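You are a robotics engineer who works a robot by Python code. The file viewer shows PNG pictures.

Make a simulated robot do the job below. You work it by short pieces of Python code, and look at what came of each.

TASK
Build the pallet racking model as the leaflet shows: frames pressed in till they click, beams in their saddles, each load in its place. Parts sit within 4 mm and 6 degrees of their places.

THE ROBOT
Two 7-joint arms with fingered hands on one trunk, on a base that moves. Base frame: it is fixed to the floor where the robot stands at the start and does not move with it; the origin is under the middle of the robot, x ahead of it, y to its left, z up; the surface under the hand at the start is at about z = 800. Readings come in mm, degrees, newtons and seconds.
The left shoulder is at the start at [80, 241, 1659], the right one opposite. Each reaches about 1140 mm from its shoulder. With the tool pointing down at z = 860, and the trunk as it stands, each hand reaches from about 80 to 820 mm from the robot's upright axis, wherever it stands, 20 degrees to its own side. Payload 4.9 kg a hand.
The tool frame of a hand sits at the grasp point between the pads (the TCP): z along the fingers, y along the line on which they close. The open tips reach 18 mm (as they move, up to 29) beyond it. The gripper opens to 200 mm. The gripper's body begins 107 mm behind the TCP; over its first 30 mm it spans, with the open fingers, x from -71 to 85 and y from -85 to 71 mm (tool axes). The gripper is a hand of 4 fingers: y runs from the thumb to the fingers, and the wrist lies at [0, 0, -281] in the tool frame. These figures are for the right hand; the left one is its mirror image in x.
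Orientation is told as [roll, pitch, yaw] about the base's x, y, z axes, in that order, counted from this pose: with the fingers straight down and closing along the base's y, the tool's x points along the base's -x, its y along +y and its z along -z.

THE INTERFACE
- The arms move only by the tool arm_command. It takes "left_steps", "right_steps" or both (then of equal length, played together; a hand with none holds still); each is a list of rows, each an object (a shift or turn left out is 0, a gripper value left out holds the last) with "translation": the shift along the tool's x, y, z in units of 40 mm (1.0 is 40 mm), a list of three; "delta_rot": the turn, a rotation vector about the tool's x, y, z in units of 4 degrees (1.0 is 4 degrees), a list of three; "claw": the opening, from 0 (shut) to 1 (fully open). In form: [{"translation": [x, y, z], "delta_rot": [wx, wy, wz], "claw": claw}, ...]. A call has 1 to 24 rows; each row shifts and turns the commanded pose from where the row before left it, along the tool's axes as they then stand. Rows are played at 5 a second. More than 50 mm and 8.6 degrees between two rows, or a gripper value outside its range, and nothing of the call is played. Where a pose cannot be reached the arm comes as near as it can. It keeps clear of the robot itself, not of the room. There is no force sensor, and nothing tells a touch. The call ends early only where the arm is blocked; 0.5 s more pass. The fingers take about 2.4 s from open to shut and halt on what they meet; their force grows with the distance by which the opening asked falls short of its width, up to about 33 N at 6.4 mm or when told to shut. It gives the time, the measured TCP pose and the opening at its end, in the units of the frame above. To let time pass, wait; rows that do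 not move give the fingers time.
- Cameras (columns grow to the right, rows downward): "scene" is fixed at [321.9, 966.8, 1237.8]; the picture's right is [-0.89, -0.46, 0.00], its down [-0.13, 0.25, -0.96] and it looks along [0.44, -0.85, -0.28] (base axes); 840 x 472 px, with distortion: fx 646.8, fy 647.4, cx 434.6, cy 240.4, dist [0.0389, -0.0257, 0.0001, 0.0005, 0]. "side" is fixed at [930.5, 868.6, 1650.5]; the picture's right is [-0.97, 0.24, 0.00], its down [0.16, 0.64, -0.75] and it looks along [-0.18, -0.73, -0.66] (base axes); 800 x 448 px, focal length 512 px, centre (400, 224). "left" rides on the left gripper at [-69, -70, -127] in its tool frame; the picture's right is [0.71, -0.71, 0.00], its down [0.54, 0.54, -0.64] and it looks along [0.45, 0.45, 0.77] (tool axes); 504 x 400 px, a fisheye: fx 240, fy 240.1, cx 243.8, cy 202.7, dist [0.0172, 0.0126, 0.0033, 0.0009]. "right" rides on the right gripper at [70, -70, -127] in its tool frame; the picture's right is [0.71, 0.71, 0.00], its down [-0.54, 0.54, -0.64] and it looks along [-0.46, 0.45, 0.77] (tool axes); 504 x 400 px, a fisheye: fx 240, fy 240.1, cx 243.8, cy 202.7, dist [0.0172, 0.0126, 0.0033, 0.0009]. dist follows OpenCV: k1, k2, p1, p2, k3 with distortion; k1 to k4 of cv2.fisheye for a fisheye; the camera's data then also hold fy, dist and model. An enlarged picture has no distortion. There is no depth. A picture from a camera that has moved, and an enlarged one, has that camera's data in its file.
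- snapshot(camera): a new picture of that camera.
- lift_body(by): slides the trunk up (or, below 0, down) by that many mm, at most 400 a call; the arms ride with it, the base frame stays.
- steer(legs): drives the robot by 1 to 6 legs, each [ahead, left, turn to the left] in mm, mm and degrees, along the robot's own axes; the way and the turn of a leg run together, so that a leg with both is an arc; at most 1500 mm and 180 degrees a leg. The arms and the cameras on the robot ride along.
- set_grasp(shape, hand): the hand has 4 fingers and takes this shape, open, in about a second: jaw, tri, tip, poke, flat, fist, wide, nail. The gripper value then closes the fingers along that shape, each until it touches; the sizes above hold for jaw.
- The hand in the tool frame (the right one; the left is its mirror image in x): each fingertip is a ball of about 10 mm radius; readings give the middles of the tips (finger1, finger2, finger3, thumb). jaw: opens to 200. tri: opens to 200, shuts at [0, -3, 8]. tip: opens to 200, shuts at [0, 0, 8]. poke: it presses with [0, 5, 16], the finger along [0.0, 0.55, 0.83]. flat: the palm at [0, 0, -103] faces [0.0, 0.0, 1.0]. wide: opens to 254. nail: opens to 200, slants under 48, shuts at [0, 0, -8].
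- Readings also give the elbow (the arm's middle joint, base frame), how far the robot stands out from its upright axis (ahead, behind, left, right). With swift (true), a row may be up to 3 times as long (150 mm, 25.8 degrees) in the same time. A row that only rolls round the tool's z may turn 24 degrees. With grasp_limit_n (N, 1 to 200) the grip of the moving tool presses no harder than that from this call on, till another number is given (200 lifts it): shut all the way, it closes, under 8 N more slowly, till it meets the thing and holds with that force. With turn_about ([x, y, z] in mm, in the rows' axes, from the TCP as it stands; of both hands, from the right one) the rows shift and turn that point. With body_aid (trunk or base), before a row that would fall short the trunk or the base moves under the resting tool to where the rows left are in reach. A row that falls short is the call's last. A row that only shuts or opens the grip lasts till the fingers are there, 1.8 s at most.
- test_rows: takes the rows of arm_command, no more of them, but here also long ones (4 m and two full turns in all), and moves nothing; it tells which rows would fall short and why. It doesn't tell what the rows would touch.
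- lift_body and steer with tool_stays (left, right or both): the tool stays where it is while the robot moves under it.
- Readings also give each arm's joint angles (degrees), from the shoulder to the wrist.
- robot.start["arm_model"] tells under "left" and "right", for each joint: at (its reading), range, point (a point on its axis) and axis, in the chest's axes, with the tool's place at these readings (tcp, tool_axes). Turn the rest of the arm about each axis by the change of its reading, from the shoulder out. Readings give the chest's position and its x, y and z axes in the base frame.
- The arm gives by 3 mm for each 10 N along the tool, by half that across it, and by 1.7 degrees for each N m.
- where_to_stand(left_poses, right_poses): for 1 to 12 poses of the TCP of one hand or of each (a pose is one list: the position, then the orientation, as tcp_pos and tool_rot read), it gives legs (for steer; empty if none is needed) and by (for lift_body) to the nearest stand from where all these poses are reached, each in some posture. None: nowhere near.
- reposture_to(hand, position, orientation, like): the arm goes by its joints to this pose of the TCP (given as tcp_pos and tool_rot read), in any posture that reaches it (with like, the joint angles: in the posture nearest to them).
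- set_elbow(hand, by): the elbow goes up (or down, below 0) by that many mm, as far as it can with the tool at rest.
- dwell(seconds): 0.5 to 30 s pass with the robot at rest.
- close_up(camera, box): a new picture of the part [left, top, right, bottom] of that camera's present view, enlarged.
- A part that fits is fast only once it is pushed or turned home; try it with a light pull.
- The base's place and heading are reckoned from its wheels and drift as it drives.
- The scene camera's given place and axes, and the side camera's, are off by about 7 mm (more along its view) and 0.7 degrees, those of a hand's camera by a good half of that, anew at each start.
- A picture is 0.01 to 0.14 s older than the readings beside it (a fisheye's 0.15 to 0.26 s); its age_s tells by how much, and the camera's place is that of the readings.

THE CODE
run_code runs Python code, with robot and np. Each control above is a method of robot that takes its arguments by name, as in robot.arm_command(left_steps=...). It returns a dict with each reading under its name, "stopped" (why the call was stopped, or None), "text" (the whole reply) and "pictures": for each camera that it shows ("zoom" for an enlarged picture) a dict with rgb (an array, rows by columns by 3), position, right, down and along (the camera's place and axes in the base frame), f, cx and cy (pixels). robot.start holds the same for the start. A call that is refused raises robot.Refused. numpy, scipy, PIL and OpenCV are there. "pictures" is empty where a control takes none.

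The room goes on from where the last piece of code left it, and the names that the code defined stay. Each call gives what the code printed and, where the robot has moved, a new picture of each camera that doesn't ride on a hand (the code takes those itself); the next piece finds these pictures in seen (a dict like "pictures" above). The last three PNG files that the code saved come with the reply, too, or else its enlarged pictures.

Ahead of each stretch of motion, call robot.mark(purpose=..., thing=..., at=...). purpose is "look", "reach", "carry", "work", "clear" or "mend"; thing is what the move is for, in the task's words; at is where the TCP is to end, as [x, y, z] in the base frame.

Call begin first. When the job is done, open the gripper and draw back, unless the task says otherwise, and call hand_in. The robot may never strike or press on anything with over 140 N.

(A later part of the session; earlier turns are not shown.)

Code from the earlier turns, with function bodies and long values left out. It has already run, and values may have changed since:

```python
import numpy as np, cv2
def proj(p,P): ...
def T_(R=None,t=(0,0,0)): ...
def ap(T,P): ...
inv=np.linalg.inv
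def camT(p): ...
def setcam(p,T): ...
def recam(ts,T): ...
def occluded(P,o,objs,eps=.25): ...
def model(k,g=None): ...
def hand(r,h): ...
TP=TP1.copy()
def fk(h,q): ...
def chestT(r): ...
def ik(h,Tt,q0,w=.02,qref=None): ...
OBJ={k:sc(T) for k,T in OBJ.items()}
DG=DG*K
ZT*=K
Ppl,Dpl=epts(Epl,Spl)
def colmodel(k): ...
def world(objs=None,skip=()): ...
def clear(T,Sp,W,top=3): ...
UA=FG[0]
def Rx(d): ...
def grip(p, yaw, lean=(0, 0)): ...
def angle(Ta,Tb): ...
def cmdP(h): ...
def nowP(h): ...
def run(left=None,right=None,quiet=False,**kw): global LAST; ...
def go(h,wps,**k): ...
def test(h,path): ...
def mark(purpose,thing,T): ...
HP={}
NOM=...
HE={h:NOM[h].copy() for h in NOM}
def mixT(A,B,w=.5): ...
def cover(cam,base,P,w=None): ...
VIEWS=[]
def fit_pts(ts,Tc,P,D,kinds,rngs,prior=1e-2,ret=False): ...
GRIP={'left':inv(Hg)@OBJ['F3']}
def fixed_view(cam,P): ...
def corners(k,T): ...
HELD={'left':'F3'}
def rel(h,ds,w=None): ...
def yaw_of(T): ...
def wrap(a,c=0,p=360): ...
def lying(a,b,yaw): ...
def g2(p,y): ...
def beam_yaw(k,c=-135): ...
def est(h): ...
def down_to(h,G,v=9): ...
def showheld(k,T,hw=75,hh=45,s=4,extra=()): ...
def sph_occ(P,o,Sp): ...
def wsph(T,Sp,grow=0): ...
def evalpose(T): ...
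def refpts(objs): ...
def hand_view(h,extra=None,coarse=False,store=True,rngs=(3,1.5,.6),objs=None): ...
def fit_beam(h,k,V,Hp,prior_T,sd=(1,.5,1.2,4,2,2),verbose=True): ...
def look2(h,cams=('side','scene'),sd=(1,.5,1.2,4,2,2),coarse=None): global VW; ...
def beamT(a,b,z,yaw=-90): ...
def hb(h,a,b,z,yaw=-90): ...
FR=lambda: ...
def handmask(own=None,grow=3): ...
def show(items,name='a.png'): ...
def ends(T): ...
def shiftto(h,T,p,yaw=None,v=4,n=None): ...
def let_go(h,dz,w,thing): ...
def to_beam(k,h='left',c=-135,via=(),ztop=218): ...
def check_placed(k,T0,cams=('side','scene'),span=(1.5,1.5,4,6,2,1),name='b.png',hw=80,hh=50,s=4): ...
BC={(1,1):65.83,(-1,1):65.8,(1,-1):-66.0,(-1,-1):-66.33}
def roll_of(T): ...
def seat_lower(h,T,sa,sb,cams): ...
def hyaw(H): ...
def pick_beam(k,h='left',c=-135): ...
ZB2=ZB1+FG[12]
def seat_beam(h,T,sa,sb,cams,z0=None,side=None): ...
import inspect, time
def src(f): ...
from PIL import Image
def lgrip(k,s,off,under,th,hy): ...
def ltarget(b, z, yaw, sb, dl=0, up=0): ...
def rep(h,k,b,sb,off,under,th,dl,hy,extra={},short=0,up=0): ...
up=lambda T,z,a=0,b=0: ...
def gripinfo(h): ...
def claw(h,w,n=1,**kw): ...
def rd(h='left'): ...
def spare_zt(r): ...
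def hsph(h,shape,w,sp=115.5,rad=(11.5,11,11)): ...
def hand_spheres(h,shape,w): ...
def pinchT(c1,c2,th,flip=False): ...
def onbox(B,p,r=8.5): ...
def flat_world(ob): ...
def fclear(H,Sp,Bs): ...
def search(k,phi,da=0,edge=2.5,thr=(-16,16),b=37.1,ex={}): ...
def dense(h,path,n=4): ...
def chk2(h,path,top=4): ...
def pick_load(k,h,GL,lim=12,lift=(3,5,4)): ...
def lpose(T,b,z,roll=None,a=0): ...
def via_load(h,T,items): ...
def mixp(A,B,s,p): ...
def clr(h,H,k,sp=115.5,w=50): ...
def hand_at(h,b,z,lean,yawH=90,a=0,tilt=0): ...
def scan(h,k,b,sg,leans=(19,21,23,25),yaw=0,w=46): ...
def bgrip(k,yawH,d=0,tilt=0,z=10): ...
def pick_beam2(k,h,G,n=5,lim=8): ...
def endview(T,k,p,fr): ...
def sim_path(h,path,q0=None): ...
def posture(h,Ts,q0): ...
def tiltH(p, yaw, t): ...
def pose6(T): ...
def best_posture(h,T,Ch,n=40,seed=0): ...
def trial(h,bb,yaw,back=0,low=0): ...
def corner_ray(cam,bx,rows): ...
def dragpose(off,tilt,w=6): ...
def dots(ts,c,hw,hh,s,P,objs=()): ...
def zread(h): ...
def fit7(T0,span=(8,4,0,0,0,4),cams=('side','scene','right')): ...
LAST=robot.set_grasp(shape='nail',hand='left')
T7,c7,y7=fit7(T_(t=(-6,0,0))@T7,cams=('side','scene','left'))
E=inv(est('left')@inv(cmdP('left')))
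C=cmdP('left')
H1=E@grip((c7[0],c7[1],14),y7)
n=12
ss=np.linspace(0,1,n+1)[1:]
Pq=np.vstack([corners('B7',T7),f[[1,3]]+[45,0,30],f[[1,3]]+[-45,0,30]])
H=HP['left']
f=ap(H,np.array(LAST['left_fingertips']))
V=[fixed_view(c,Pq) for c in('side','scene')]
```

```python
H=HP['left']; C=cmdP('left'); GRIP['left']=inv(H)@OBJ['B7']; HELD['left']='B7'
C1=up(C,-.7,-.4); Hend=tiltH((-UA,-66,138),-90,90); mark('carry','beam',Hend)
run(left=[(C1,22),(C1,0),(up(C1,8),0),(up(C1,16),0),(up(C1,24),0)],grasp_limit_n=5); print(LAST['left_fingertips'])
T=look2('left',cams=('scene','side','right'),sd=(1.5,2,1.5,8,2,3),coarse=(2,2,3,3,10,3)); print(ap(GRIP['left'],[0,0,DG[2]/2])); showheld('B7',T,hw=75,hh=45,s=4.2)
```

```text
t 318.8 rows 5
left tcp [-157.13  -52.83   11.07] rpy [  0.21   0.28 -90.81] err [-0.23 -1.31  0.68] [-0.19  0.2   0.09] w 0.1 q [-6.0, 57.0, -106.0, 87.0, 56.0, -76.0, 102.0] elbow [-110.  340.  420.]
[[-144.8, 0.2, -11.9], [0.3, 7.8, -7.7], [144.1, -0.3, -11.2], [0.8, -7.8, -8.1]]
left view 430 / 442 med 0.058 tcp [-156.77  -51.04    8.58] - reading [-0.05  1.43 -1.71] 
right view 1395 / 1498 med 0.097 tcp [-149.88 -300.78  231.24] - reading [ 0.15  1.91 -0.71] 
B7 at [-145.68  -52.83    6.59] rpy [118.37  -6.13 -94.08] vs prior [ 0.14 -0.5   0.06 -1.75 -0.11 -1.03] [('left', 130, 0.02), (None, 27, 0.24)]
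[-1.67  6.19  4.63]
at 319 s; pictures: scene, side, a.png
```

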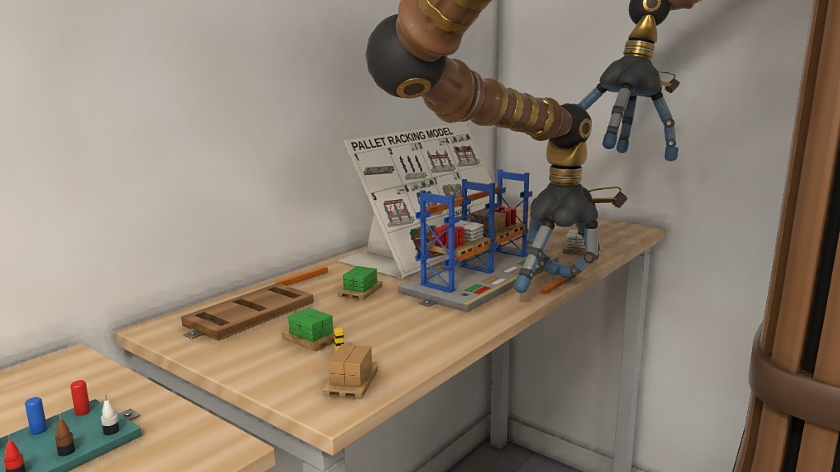

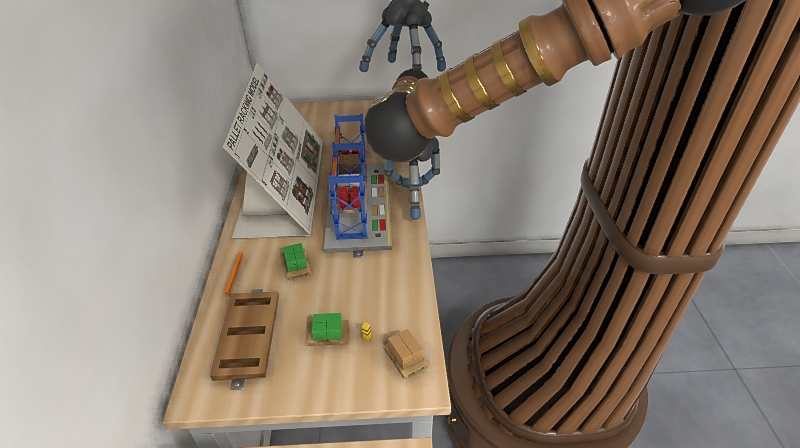

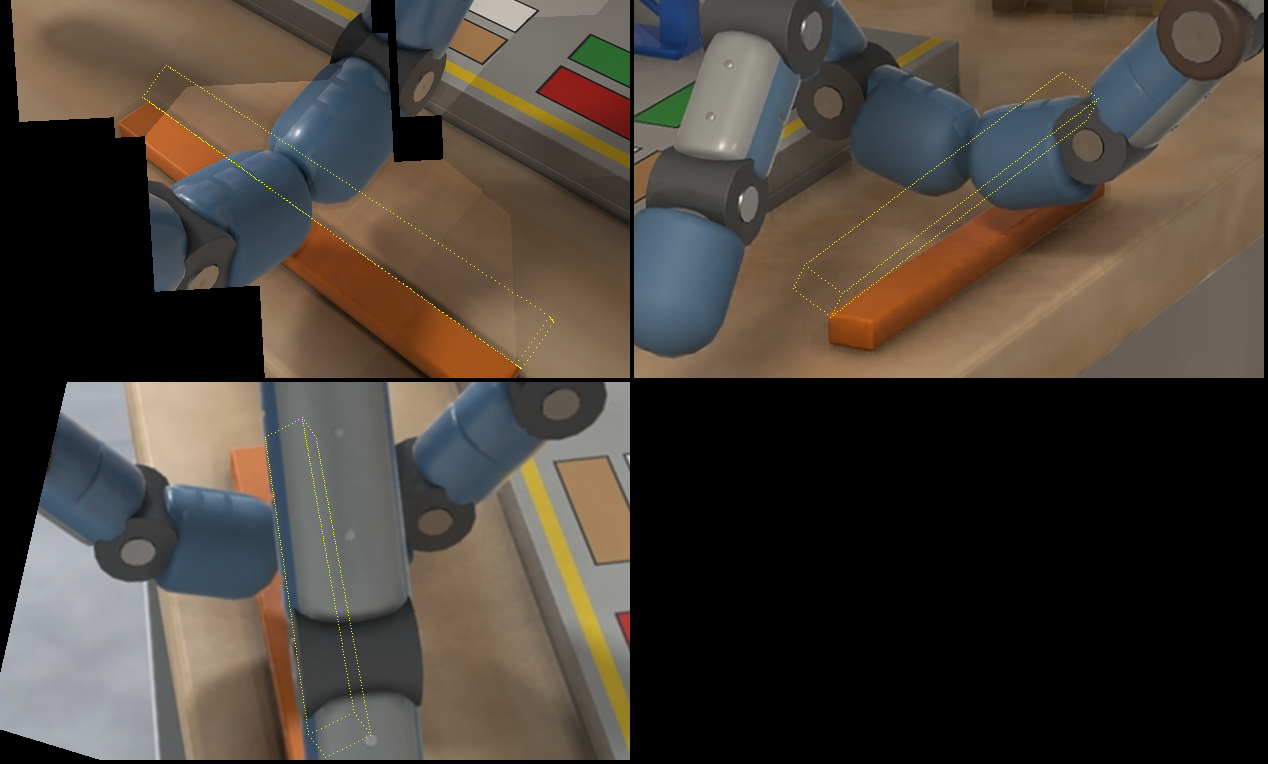

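```python
HELD['left']=None; OBJ['B7']=T7
T7,c7,y7=fit7(T7,span=(4,4,0,0,0,4),cams=('scene','left','right')); OBJ['B7']=T7
```

```text
left view 448 / 473 med 0.061 tcp [-156.82  -51.01    8.66] - reading [-0.1   1.46 -1.62] 
right view 1393 / 1499 med 0.097 tcp [-149.79 -300.46  231.31] - reading [ 0.24  2.23 -0.64] 
B7 at [-151.51  -51.31   -9.96] rpy [ 90.     0.   -90.87] moved [ 0.12  0.05 -0.16] [(81, 0.17), (118, 0.05), (70, 0.1)]
[-157.08  -51.23   -9.96] -90.86857431507714
at 319 s; pictures: a.png
```

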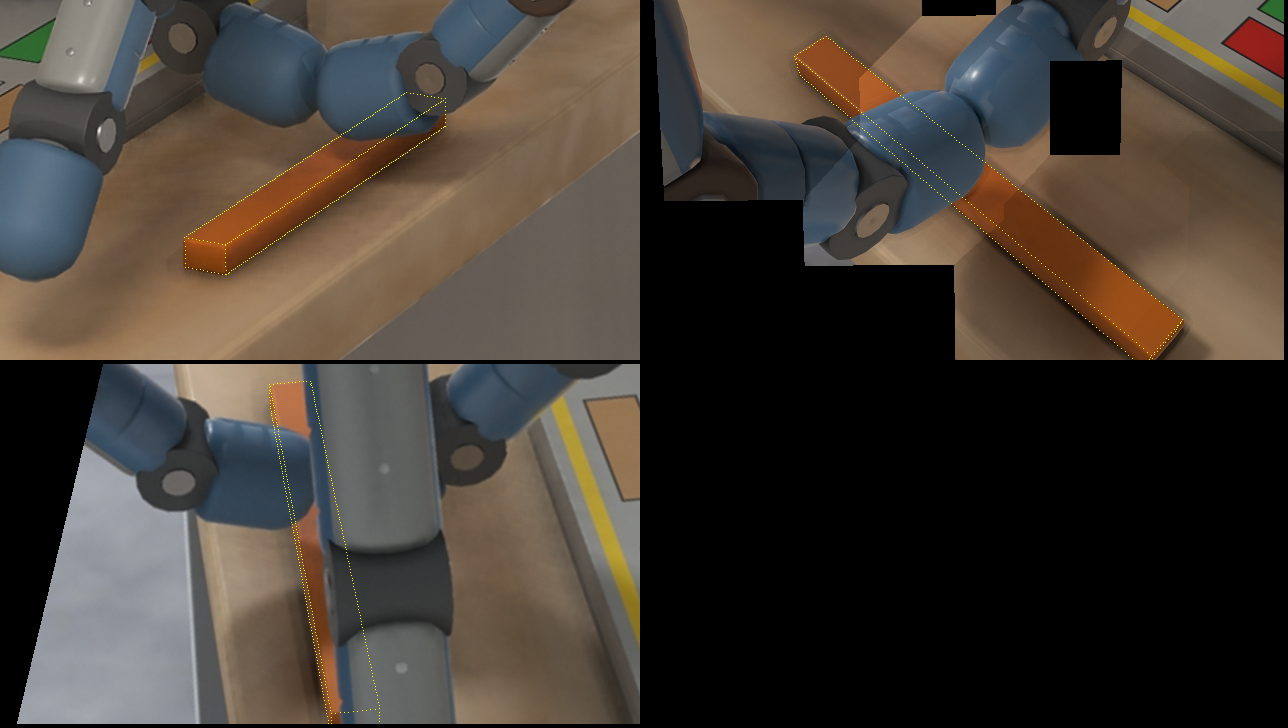

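```python
mark('mend','beam',up(cmdP('left'),-22))
C=cmdP('left'); pl=[(C,20),(up(C,-6),20),(up(C,-14),20),(up(C,-19.5),20),(up(C,-22.3),20)]
run(left=pl,grasp_limit_n=200,quiet=True); print(zread('left'),LAST['left_fingertips'])
time.sleep(.5); hand_view('left'); H=HP['left']; print(ap(H,np.array(LAST['left_fingertips']))[[1,3]]-[c7[0],c7[1],ZT])
run(left=[(cmdP('left'),0)]*4,grasp_limit_n=5,quiet=True); print(LAST['time'],LAST['left_grip_width'],zread('left'),LAST['left_fingertips'])
time.sleep(.5); hand_view('left'); H=HP['left']; f=ap(H,np.array(LAST['left_fingertips'])); print(f-[c7[0],c7[1],ZT])
V=[fixed_view('scene',Pq),hand_view('left',extra=Pq)[0]]
Image.fromarray(np.hstack([dots(v,c7+[0,0,8],55,35,7,f,[(T7,model('B7'))]) for v in V])).save('/tmp/a.png')
```

```text
(array([-0.  , -0.36,  0.08]), array([-0.66, -1.75, -0.49])) [[-146.4, 0.0, -14.8], [-0.3, 20.1, -7.1], [146.2, 0.1, -13.5], [-0.2, -19.7, -8.0]]
left view 341 / 345 med 0.053 tcp [-157.26  -51.82  -11.75] - reading [-0.03  0.76  0.36] 
[[ 19.91  -1.2    9.13]
 [-19.89  -0.56  10.  ]]
322.1 9.2 (array([ 0.6 , -0.86,  0.38]), array([ 0.78, -1.33,  0.8 ])) [[-138.4, 0.3, -5.9], [0.4, 11.9, -9.2], [136.8, 0.0, -6.1], [-0.3, -12.8, -9.2]]
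left view 342 / 346 med 0.057 tcp [-156.    -51.54  -13.05] - reading [ 0.21  1.08 -1.73] 
[[  -0.34 -138.73    5.99]
 [  12.97   -0.1     9.93]
 [   2.76  136.45    7.43]
 [ -11.74   -0.49    9.9 ]]
left view 354 / 358 med 0.058 tcp [-156.    -51.55  -13.06] - reading [ 0.21  1.06 -1.74]
at 322 s; pictures: scene, side, a.png
```

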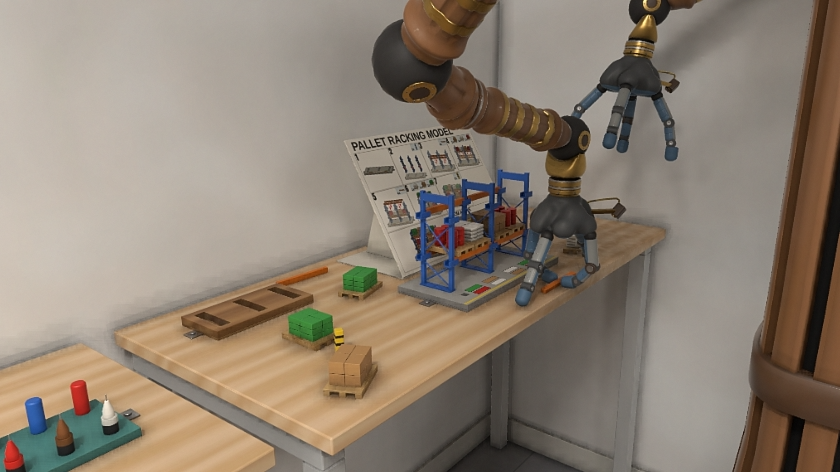

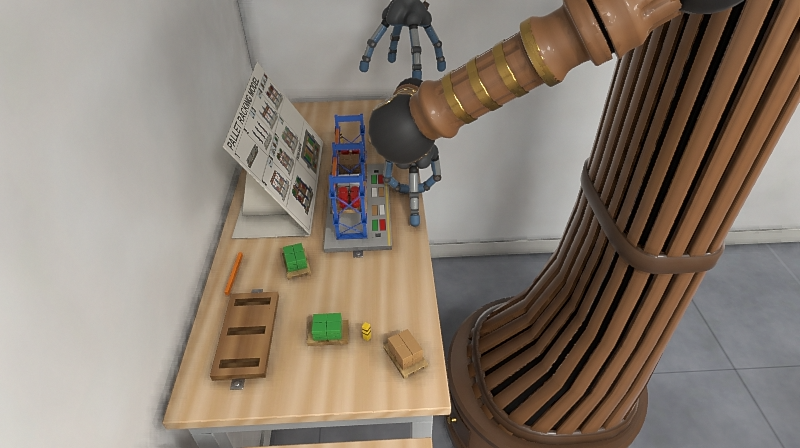

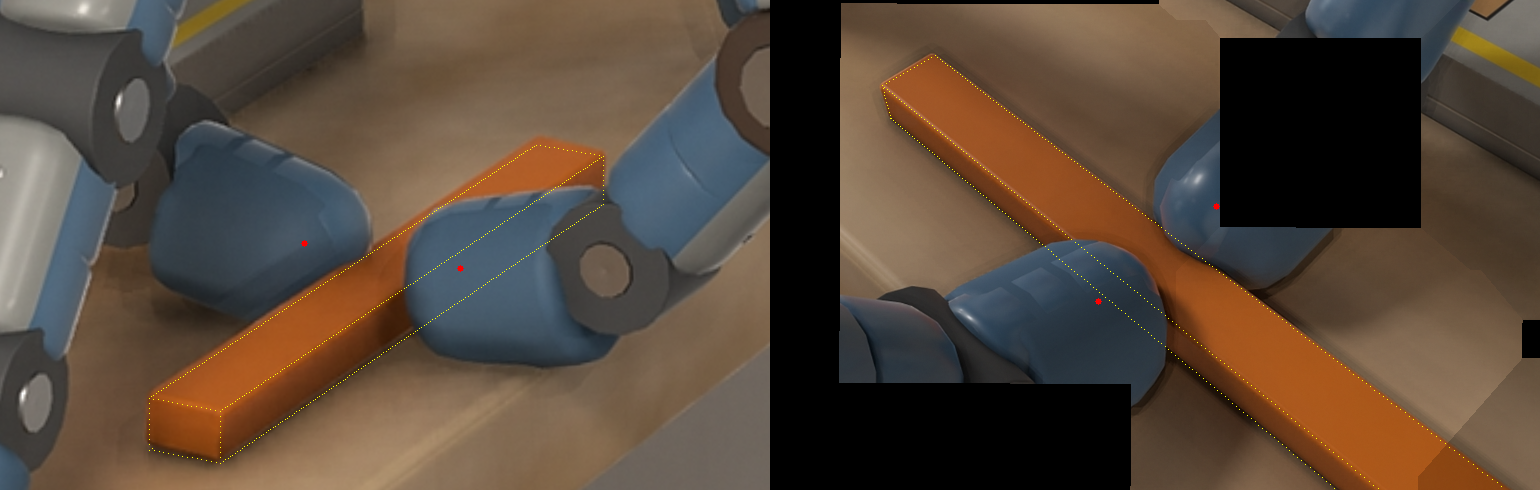

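```python
GRIP['left']=inv(H)@up(T7,.8); HELD['left']='B7'; mark('carry','beam',Hend)
run(left=rel('left',[(0,0,4),(0,0,8),(0,0,8),(0,0,8)])); print(LAST['left_fingertips']); time.sleep(1)
T=look2('left',cams=('scene','side','right'),sd=(1.5,1.5,1.5,8,2,3),coarse=(1.5,1.5,2,2,6,2)); print(ap(GRIP['left'],[0,0,DG[2]/2])); showheld('B7',T,hw=75,hh=45,s=4.2)
```

```text
t 323.3 rows 4
left tcp [-156.46  -52.6    16.27] rpy [  0.21   0.18 -90.91] err [ 0.44 -1.08  0.18] [-0.19  0.1   0.19] w 8.6 q [-6.0, 57.0, -106.0, 88.0, 56.0, -76.0, 102.0] elbow [-108.  341.  423.]
[[-120.6, -0.1, 4.6], [0.4, 13.7, -8.1], [123.5, 0.1, 2.9], [-0.3, -12.8, -9.2]]
left view 173 / 466 med 0.059 tcp [-153.66  -52.51   20.49] - reading [ 2.55 -0.23  3.87] BAD
right view 1396 / 1492 med 0.097 tcp [-149.8  -300.67  231.21] - reading [ 0.14  1.95 -0.79] 
B7 at [-150.73  -52.54   16.87] rpy [ 88.9    0.27 -90.36] vs prior [ 0.09  0.5   0.45 -1.84 -0.1   0.18] [('left', 195, 0.26), (None, 148, 0.1), ('right', 81, 0.34)]
[-0.49  0.15 -0.54]
at 323 s; pictures: scene, side, a.png
```

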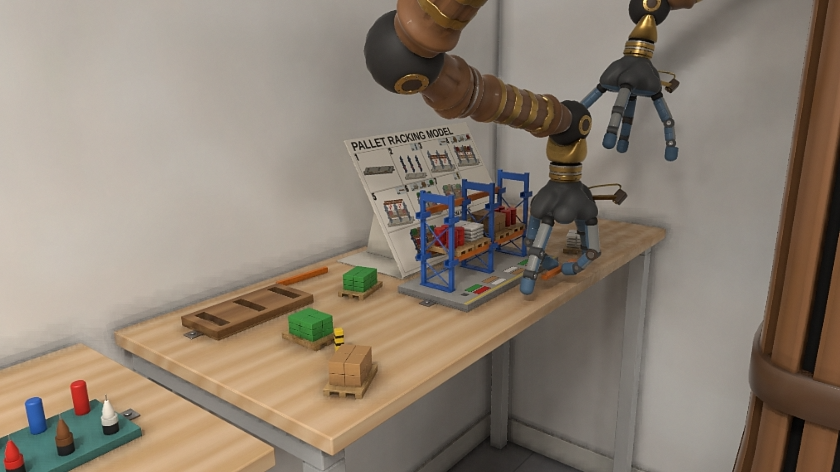

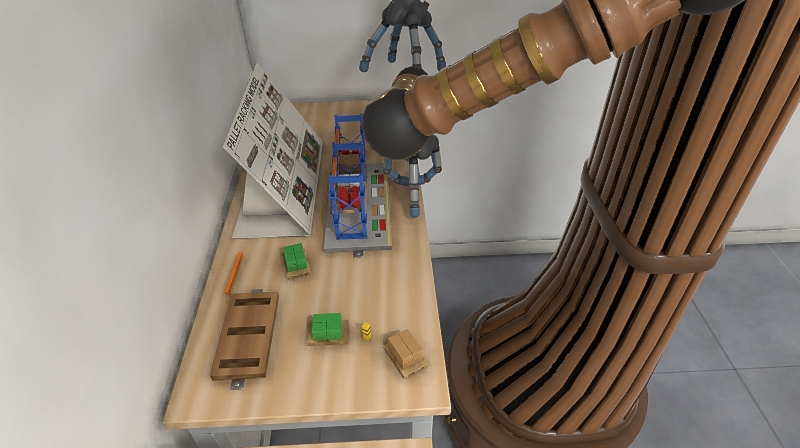

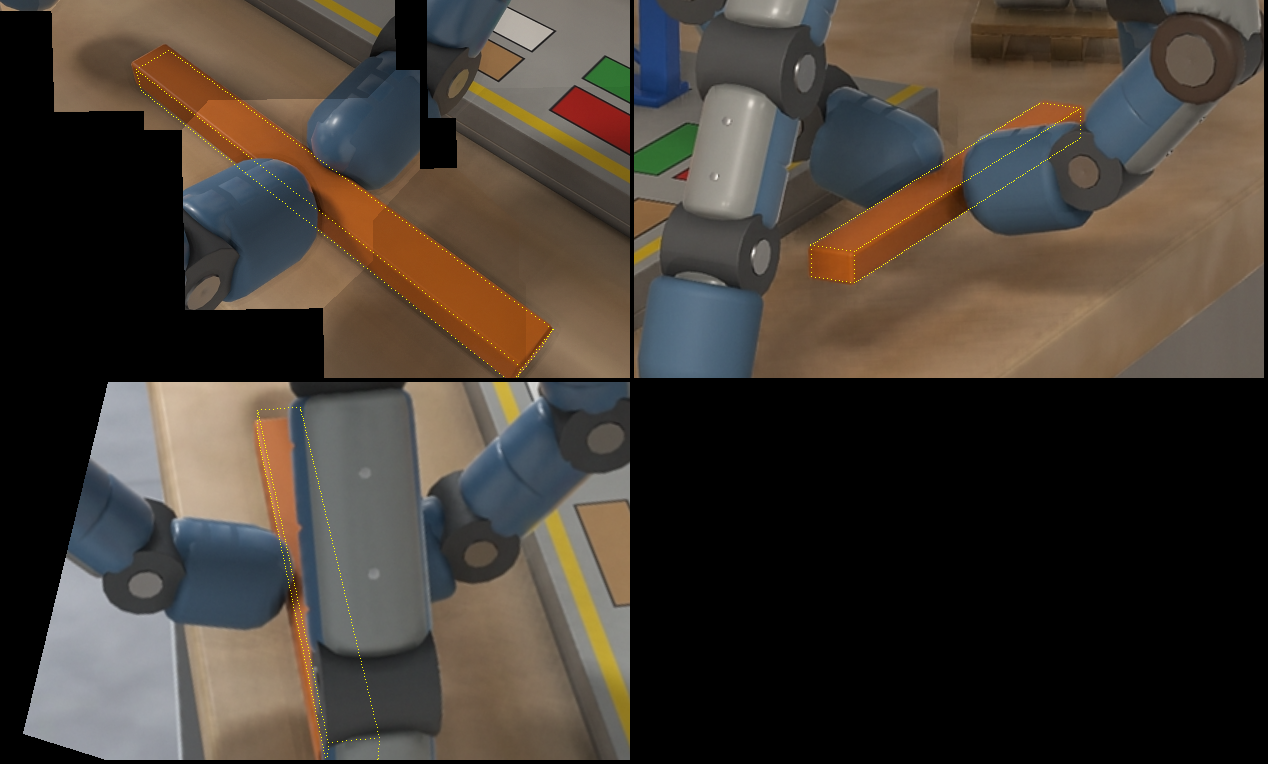

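```python
FL=T_(t=(0,0,DG[2]))@T_(Rx(180)); G_=GRIP['left']@FL; c_=ap(G_,[0,0,DG[2]/2]); G_[:3,3]+=np.array([0,0,-1.6])-[0,0,c_[2]]; GRIP['left']=G_; OBJ['B7']=nowP('left')@G_
h='left'; b=BC[(-1,-1)]; C=cmdP(h)
Hh=hb(h,-UA-24,b,ZB2+19,-90); print(Hh[:3,3],Hh[:3,2],angle(C,Hh))
wps=[(mixp(C,Hh,.2,(-150,-54,62)),None,30,25),(mixp(C,Hh,.8,(-112,-63,140)),None,46,35),(mixp(C,Hh,1,Hh[:3,3]+(-22,0,2)),None,30,12),(Hh,None,14,0)]
pl=go(h,wps); chk2(h,pl,6); test(h,pl)
q=np.array(LAST['left_joint angles'],float); Ch=inv(TP)@chestT(LAST)
for T_i,w in pl[::3]+[pl[-1]]:
    q,e=ik(h,inv(Ch)@T_i,q); print(q.round(0),round(e,1),ap(Ch,fk(h,q)[1][3]).round(0))
full=pl+[(hb(h,-UA,b,ZB2+10,-90),0),(hb(h,-UA,b,ZB2,-90),0),(hb(h,-UA-60,b,ZB2,-90),0)]; test(h,full)
print(clear(full[-2][0],hsph('left','tip',8,116),world(skip=('B7',)),5))
```

```text
[-54.86 -65.84 156.66] [ 1.   -0.    0.02] 91.25428091866937
left 17 rows [(14.1, 'table', 3.5, 0.0), (16.5, 'held-F3', 16.75), (16.6, 'held-F2', 16.75), (28.7, 'held-table', 0.0), (29.8, 'F3', 2.5, 16.75), (30.1, 'N2', 3.5, 16.75)] other hand 78.6
every row is in reach
left fingertips at the last pose, as now bent (base frame): [[734.0, -344.0, 969.0], [745.0, -223.0, 983.0], [779.0, -104.0, 971.0], [744.0, -222.0, 957.0]]
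[  -6.   58. -106.   89.   55.  -76.  103.] 0.0 [-108.  339.  427.]
[  -8.   61. -109.   97.   42.  -84.  116.] 0.0 [-101.  322.  445.]
[ -16.   62. -115.   99.   26.  -98.  129.] 0.0 [-111.  274.  453.]
[ -26.   63. -122.   94.   14. -112.  136.] 0.0 [-139.  217.  452.]
[ -45.   75. -143.   85.   35. -113.  158.] 0.0 [-193.  100.  525.]
[ -45.   73. -145.   79.   33. -113.  157.] 14.4 [-196.  102.  515.]
[ -44.   73. -145.   78.   31. -113.  156.] 11.4 [-192.  108.  511.]
every row is in reach
left fingertips at the last pose, as now bent (base frame): [[699.0, -337.0, 950.0], [709.0, -216.0, 964.0], [743.0, -97.0, 952.0], [709.0, -216.0, 938.0]]
[(-1.4, 'N2', 3.5), (3.1, 'R1', 3.5), (19.3, 'F3', 2.0), (20.3, 'F2', 0.0), (25.3, 'B5', 3.0)]
at 323 s; pictures: scene, side
```

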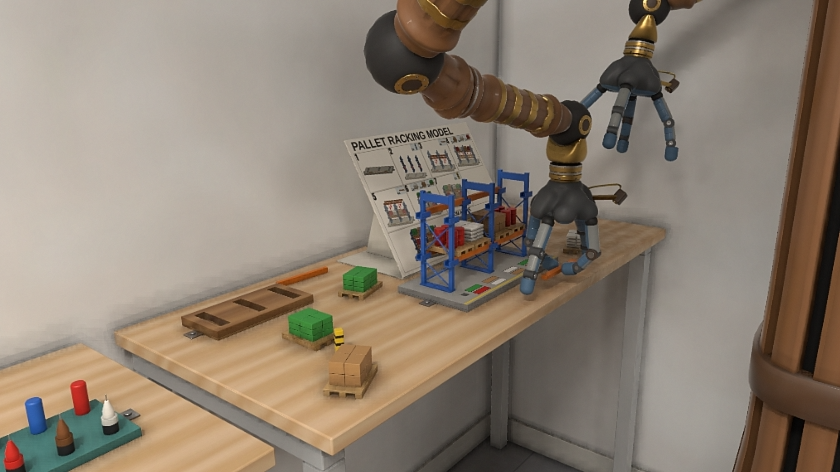

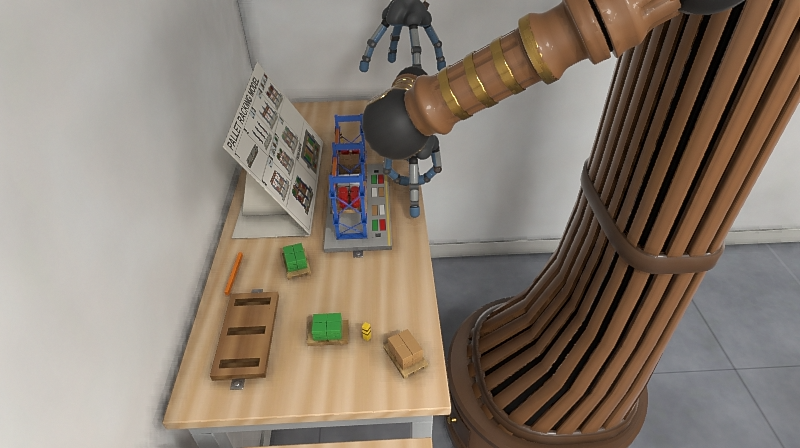

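```python
import inspect
print(len(pl), type(pl))
print(np.round(Hh,2))
print(np.round(nowP('left'),2))
print(np.round(GRIP['left'],2) if 'left' in GRIP else GRIP)
```

```text
17 <class 'list'>
[[  0.    -0.02   1.   -54.86]
 [  1.    -0.01  -0.   -65.84]
 [  0.01   1.     0.02 156.66]
 [  0.     0.     0.     1.  ]]
[[   0.02    1.      0.   -156.46]
 [   1.     -0.02    0.    -52.6 ]
 [   0.      0.     -1.     16.27]
 [   0.      0.      0.      1.  ]]
[[-1.    0.    0.01 -0.54]
 [ 0.01 -0.02  1.   -5.41]
 [ 0.    1.    0.02 -1.72]
 [ 0.    0.    0.    1.  ]]
at 323 s; pictures: none, as the robot has not moved
```

```python
h='left'
for T,w in pl: print(np.round(T[:3,3],1), np.round(T[:3,2],2), w)
chk2(h,pl)
print(np.round(Hh@GRIP[h],2))
print(LAST['left_joints'] if 'left_joints' in LAST else [k for k in LAST.keys()])
```

```text
[-156.1  -51.8   21.4] [ 0.04  0.   -1.  ] 0.0
[-154.3  -52.4   33.2] [ 0.12  0.   -0.99] 0.0
[-152.1  -53.2   46.8] [ 0.21  0.   -0.98] 0.0
[-148.3  -54.3   61.9] [ 0.3   0.   -0.95] 0.0
[-145.3  -55.1   70.5] [ 0.4  -0.   -0.92] 0.0
[-140.8  -56.2   80.8] [ 0.52 -0.   -0.85] 0.0
[-135.2  -57.5   92.4] [ 0.64 -0.   -0.77] 0.0
[-129.6  -58.8  103.9] [ 0.74 -0.   -0.67] 0.0
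[-123.9  -60.2  115.5] [ 0.83 -0.   -0.56] 0.0
[-118.4  -61.3  125.5] [ 0.9  -0.   -0.44] 0.0
[-113.5  -62.2  132.6] [ 0.95 -0.   -0.32] 0.0
[-105.2  -63.3  141.7] [ 0.97 -0.   -0.23] 0.0
[-94.9 -64.4 149. ] [ 0.99 -0.   -0.14] 0.0
[-84.9 -65.2 154.3] [ 1.   -0.   -0.05] 0.0
[-78.2 -65.6 156.6] [ 1.   -0.    0.02] 0.0
[-64.9 -65.8 157.6] [ 1.   -0.    0.02] 0.0
[-54.9 -65.8 156.7] [ 1.   -0.    0.02] 0.0
left 17 rows [(14.1, 'table', 3.5, 0.0), (16.5, 'held-F3', 16.75), (16.6, 'held-F2', 16.75), (28.7, 'held-table', 0.0)] other hand 78.6
[[  0.     1.     0.   -56.46]
 [ -1.     0.    -0.   -66.33]
 [  0.     0.     1.   151.2 ]
 [  0.     0.     0.     1.  ]]
['stopped', 'text', 'time', 'left_tcp_pos', 'left_tool_rot', 'left_grip_width', 'left_shape', 'left_fingertips', 'left_joint angles', 'left_elbow', 'right_tcp_pos', 'right_tool_rot', 'right_grip_width', 'right_shape', 'right_fingertips', 'right_joint angles', 'right_elbow', "left joints allow a turn about the tool's z of", 'trunk travel left (down, up)', 'robot x, y, heading', 'stands out', 'chest position', 'chest axes', 'pictures']
at 323 s; pictures: none, as the robot has not moved
```

```python
mark('carry','upper beam, front right',Hh)
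run(left=pl); time.sleep(1); rd('left')
print(LAST['left_joint angles'])
print(np.round(nowP('left'),2))
```

```text
t 330.6 rows 17
left tcp [-54.44 -65.35 156.69] rpy [ 91.31   0.68 -90.01] err [0.41 0.49 0.04] [-0.03  0.1   0.22] w 8.6 q [-45.0, 8.0, -35.0, 77.0, -88.0, -79.0, 96.0] elbow [-420.  330.  236.]
t 330.6 w 8.6 gap 6.5 z -8.6 spare -121.6 122.0
[-44.6, 8.4, -35.2, 76.9, -87.8, -79.3, 96.3]
[[  0.    -0.02   1.   -54.44]
 [  1.    -0.01  -0.   -65.35]
 [  0.01   1.     0.02 156.69]
 [  0.     0.     0.     1.  ]]
at 331 s; pictures: scene, side
```

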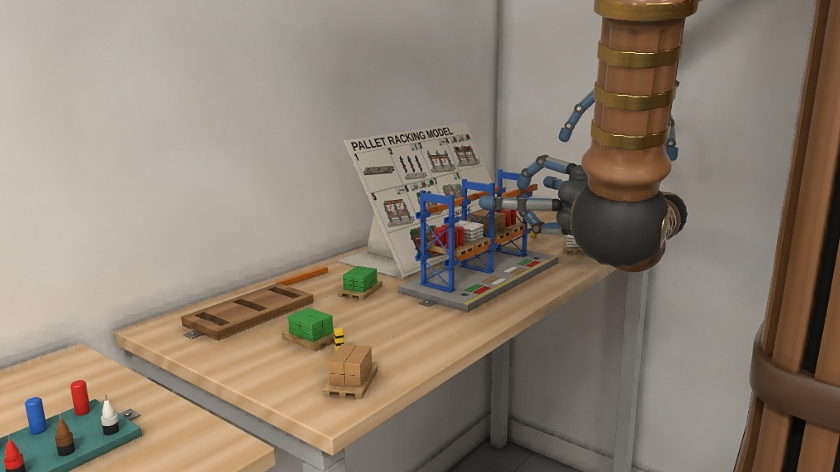

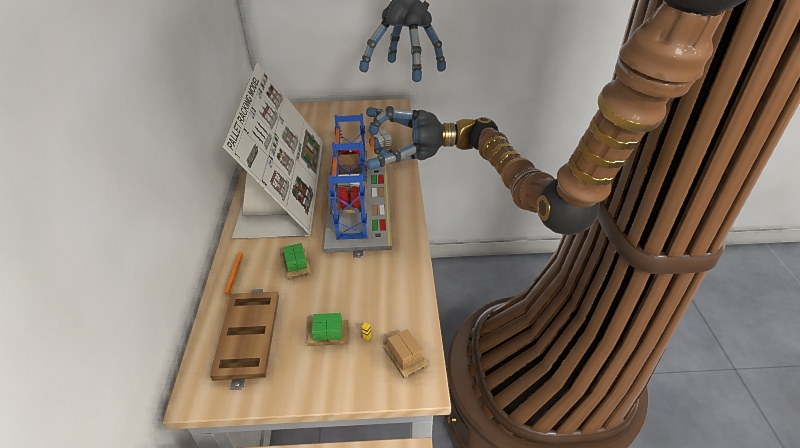

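```python
Gkeep=GRIP['left'].copy()
T=look2('left',cams=('side','scene','right'),sd=(1.5,1,1.5,8,3,3),coarse=(3,3,3,10,3,3)); print(ends(T)); print(np.round(GRIP['left'],2)); showheld('B7',T,hw=80,hh=50,s=5)
```

```text
left view 526 / 850 med 0.082 tcp [-54.9  -68.02 156.65] - reading [-0.27 -2.18 -0.64] 
right view 1135 / 1213 med 0.094 tcp [-149.65 -300.68  231.16] - reading [ 0.39  1.96 -0.75] 
B7 at [-57.99 -64.87 149.94] rpy [ -2.73   0.8  -89.95] vs prior [-1.05  0.2   0.06 -2.27 -0.02  0.1 ] [('left', 206, 0.03), (None, 156, 0.24), (None, 181, 0.16), ('right', 168, 0.13)]
  ends [-58.04  -4.38 150.79] [ -57.93 -125.37  149.1 ] mid b -64.87 roll -2.7
[[ -58.04   -4.38  150.79]
 [ -57.93 -125.37  149.1 ]]
[[-1.   -0.01 -0.    3.08]
 [-0.   -0.07  1.   -6.68]
 [-0.01  1.    0.07 -3.2 ]
 [ 0.    0.    0.    1.  ]]
at 331 s; pictures: a.png
```

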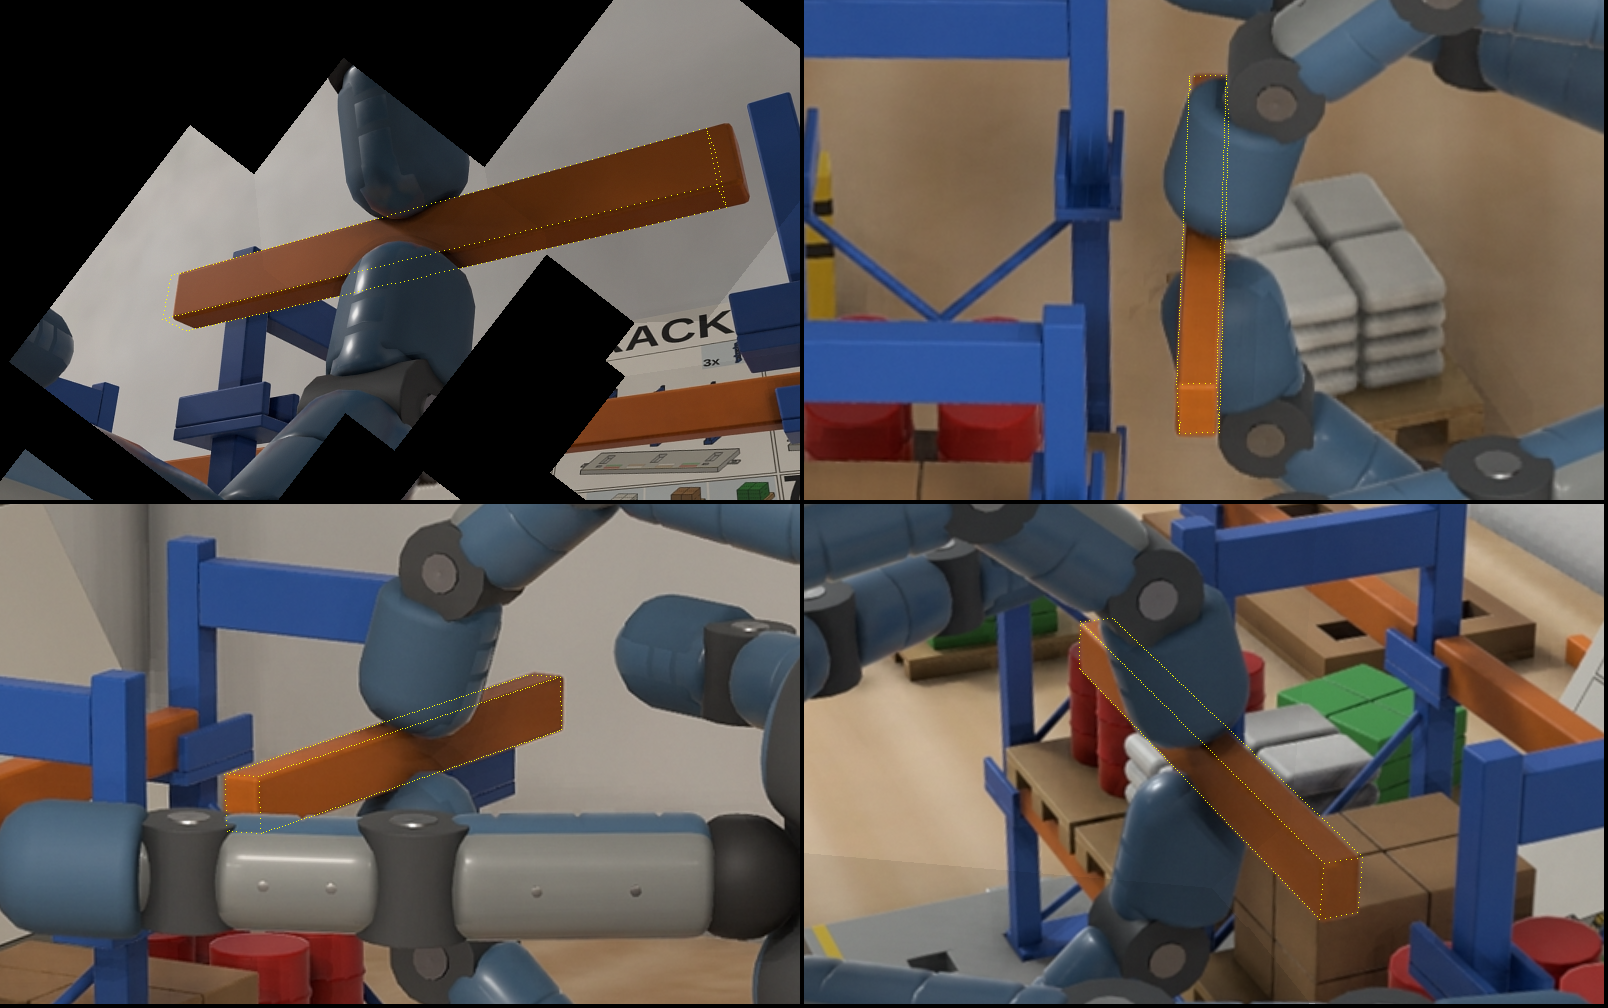

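```python
ts=VW['left'][0]
objs=[(OBJ[j],model(j)) for j in ('F2','F3','B8','B7')]
print([k for k in OBJ])
show([(ts,(-32,-132,140),35,35,10,objs),(ts,(-32,0,140),35,35,10,objs),(VW['right'][0],(-45,-128,145),35,35,10,objs),(VW['right'][0],(-45,-4,145),35,35,10,objs)])
```

```text
['B1', 'B2', 'B3', 'B4', 'B5', 'B6', 'B7', 'B8', 'G2', 'G1', 'W1', 'N1', 'R1', 'R2', 'W2', 'N2', 'P1', 'P2', 'F3', 'F2', 'F1']
at 331 s; pictures: a.png
```

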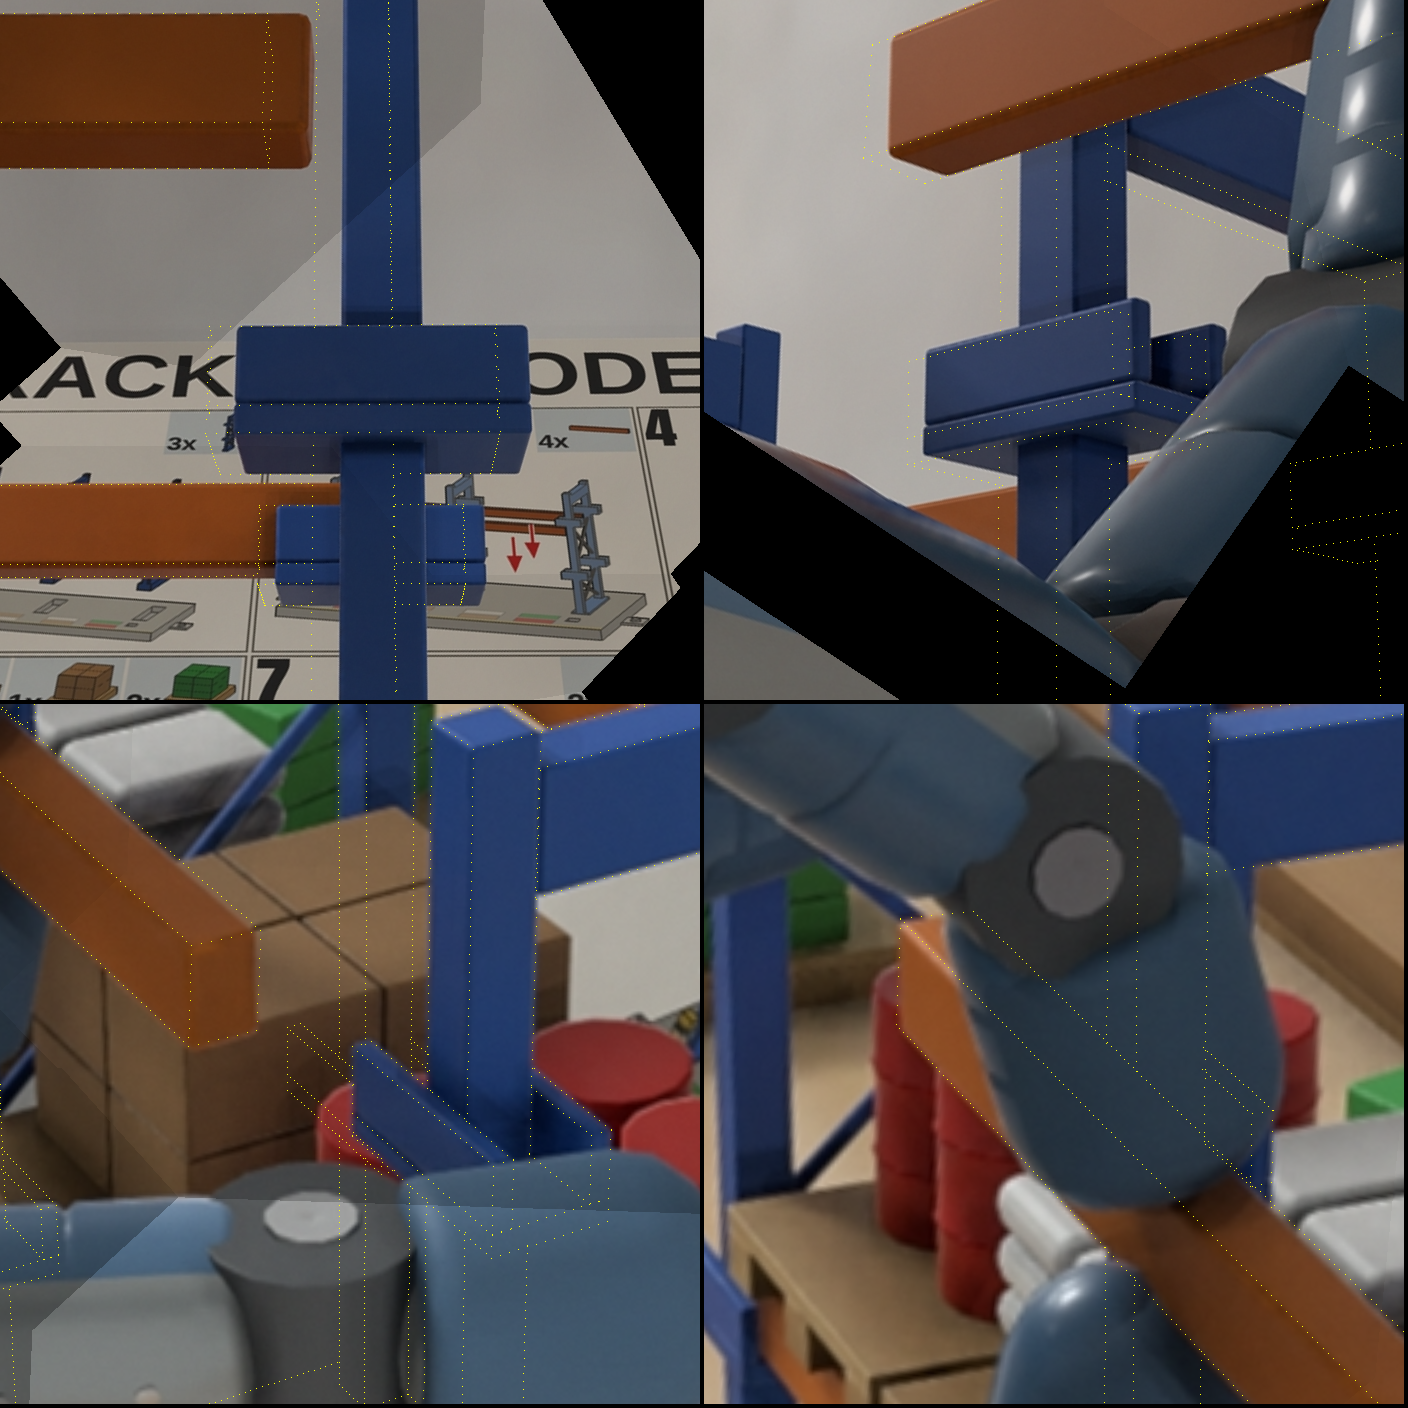

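```python
v=VIEWS[-2] if VIEWS[-2]['h']=='left' else VIEWS[-1]
print([(u['h'],np.round((inv(TP)@u['Hb'])[:3,3])) for u in VIEWS[-4:]])
bad=[i for i,u in enumerate(VIEWS) if u['h']=='left' and np.linalg.norm((inv(TP)@u['Hb'])[:3,3]-[-54.6,-65.6,157])<3]
for i in bad[::-1]: VIEWS.pop(i)
def hand_view2(h,extra=None,shifts=((0,0,0),(0,1.5,0),(0,-1.5,0)),only=None):
    b=robot.snapshot(camera=h)['pictures'][h]; Hb=mixT(hand(LAST,h),camT(b)@inv(NOM[h])); Tc=inv(TP)@Hb@HE[h]; base=setcam(b,Tc)
    objs={k:T for k,T in OBJ.items() if k!=HELD.get(h)}
    Pa,Da,Ka=refpts(objs); ispl=np.arange(len(Pa))<len(Ppl)
    occ=[(T,colmodel(k) if k[0]!='F' else model(k)) for k,T in OBJ.items()]
    vis=~occluded(Pa+np.outer(ispl,[0,0,.3]),Tc[:3,3],occ)&handmask(h)(Pa,[base]); uv=proj(base,Pa); q=ap(inv(Tc),Pa)
    vis&=(uv[:,0]>4)&(uv[:,0]<500)&(uv[:,1]>4)&(uv[:,1]<396)&(q[:,2]>.42*np.linalg.norm(q,axis=1))&(np.linalg.norm(q,axis=1)>70)
    P,D,Kn=Pa[vis],Da[vis],Ka[vis]
    ts=cover(h,base,np.vstack([P]+([] if extra is None else [extra]))); best=None
    for s in shifts:
        T1,med,idx,rays=fit_pts(ts,T_(t=s)@Tc,P,D,Kn,(2,1.4,1,.5),prior=.05)
        d=(T1@inv(HE[h]))[:3,3]-(inv(TP)@Hb)[:3,3]; print(s,len(idx),len(P),round(med,3),d)
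        if best is None or len(idx)>best[0]: best=(len(idx),T1)
    HP[h]=best[1]@inv(HE[h]); return recam(ts,best[1]),True
ts,_=hand_view2('left',extra=corners('B7',OBJ['B7']))
show([(ts,(-32,-132,140),35,35,10,objs),(ts,(-32,0,140),35,35,10,objs)])
```

```text
[('right', array([-150., -303.,  232.])), ('left', array([-158.,  -52.,   -7.])), ('left', array([-157.,  -52.,   10.])), ('left', array([-55., -66., 157.]))]
(0, 0, 0) 796 847 0.076 [-0.24  0.84 -0.94]
(0, 1.5, 0) 794 847 0.075 [-0.24  0.84 -0.94]
(0, -1.5, 0) 594 847 0.069 [-0.23 -0.12 -0.82]
at 331 s; pictures: a.png
```

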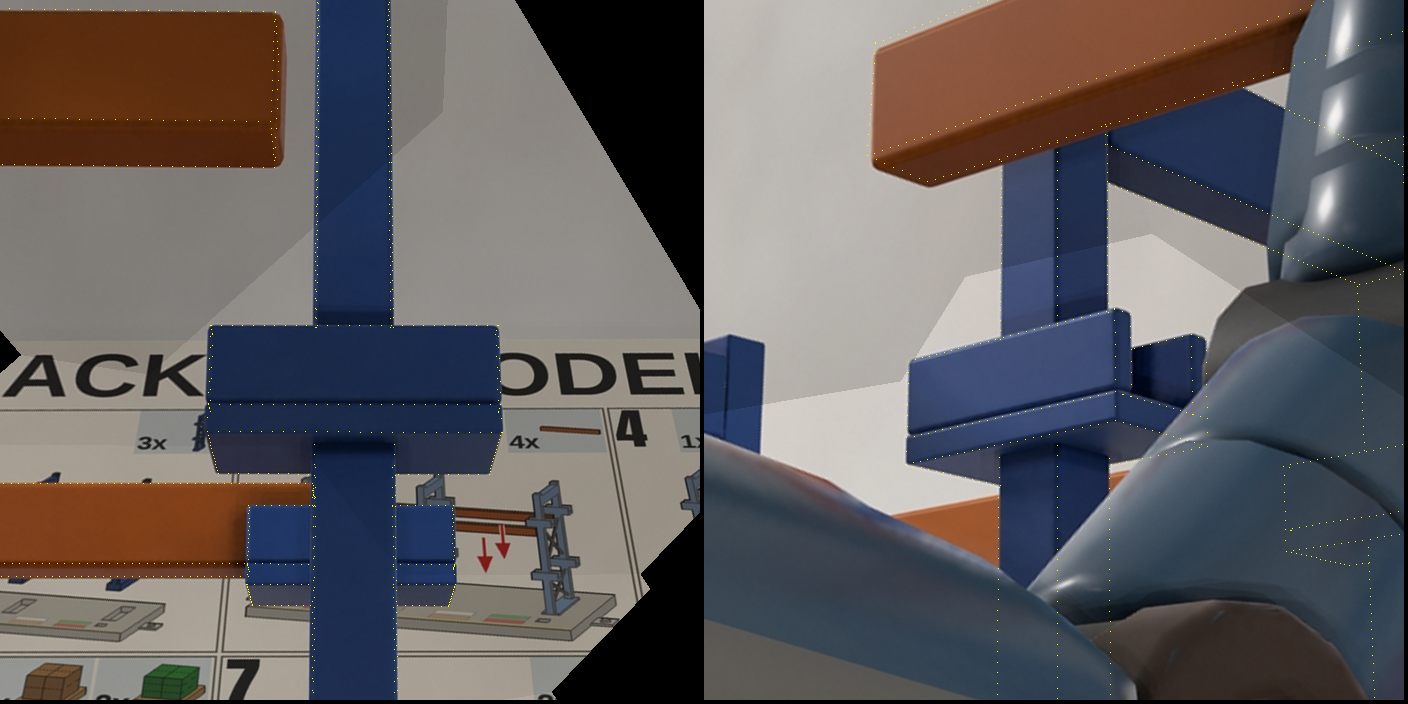

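```python
def hand_view2(h,extra=None,shifts=((0,0,0),(0,1.5,0),(0,-1.5,0),(1.5,0,0),(-1.5,0,0))):
    b=robot.snapshot(camera=h)['pictures'][h]; Hb=mixT(hand(LAST,h),camT(b)@inv(NOM[h])); Tc=inv(TP)@Hb@HE[h]; base=setcam(b,Tc)
    objs={k:T for k,T in OBJ.items() if k not in HELD.values()}
    Pa,Da,Ka=refpts(objs); ispl=np.arange(len(Pa))<len(Ppl)
    occ=[(T,colmodel(k) if k[0]!='F' else model(k)) for k,T in OBJ.items()]
    vis=~occluded(Pa+np.outer(ispl,[0,0,.3]),Tc[:3,3],occ)&handmask(h)(Pa,[base]); uv=proj(base,Pa); q=ap(inv(Tc),Pa)
    vis&=(uv[:,0]>4)&(uv[:,0]<500)&(uv[:,1]>4)&(uv[:,1]<396)&(q[:,2]>.42*np.linalg.norm(q,axis=1))&(np.linalg.norm(q,axis=1)>70)
    P,D,Kn=Pa[vis],Da[vis],Ka[vis]
    if len(P)<120: HP.pop(h,None); return (recam(cover(h,base,extra),Tc) if extra is not None else []),None
    ts=cover(h,base,np.vstack([P]+([] if extra is None else [extra]))); best=None
    for s in shifts:
        T1,med,idx,rays=fit_pts(ts,T_(t=s)@Tc,P,D,Kn,(2,1.4,1,.5),prior=.05)
        if best is None or len(idx)>best[0]: best=(len(idx),T1,med)
        if len(idx)>.88*len(P): break
    Hp=best[1]@inv(HE[h]); d=Hp[:3,3]-(inv(TP)@Hb)[:3,3]; good=best[0]>=.55*len(P) and best[2]<.15 and np.linalg.norm(d)<4.5
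    print(h,'view',best[0],'/',len(P),'med',round(best[2],3),'tcp',Hp[:3,3],'- reading',d,'' if good else 'BAD')
    if not good: HP.pop(h,None); return recam(ts,Tc),None
    HP[h]=Hp; return recam(ts,best[1]),True
hand_view1=hand_view
def look3(h,**k):
    global hand_view
    hand_view=hand_view2
    try: return look2(h,**k)
    finally: hand_view=hand_view1
GRIP['left']=inv(HP['left'])@OBJ['B7']
T=look3('left',cams=('side','scene','right'),sd=(1.5,1,1.5,4,2,2)); ends(T); print(np.round(GRIP['left'],2)); showheld('B7',T,hw=80,hh=50,s=5); print(BC[(-1,-1)])
```

```text
left view 799 / 849 med 0.077 tcp [-54.88 -64.98 156.35] - reading [-0.24  0.85 -0.95] 
right view 1125 / 1210 med 0.098 tcp [-149.61 -300.67  231.23] - reading [ 0.43  1.97 -0.67] 
B7 at [-57.82 -65.59 149.7 ] rpy [ -2.96   0.6  -90.09] vs prior [ 0.7   0.22 -0.22 -0.23 -0.19 -0.15] [('left', 238, 0.03), (None, 116, 0.14), (None, 172, 0.22), ('right', 163, 0.13)]
  ends [-57.72  -5.09 150.34] [ -57.92 -126.09  149.06] mid b -65.59 roll -3.0
[[-1.   -0.   -0.   -0.67]
 [-0.   -0.07  1.   -6.57]
 [-0.    1.    0.07 -3.1 ]
 [ 0.    0.    0.    1.  ]]
-66.33
at 331 s; pictures: a.png
```

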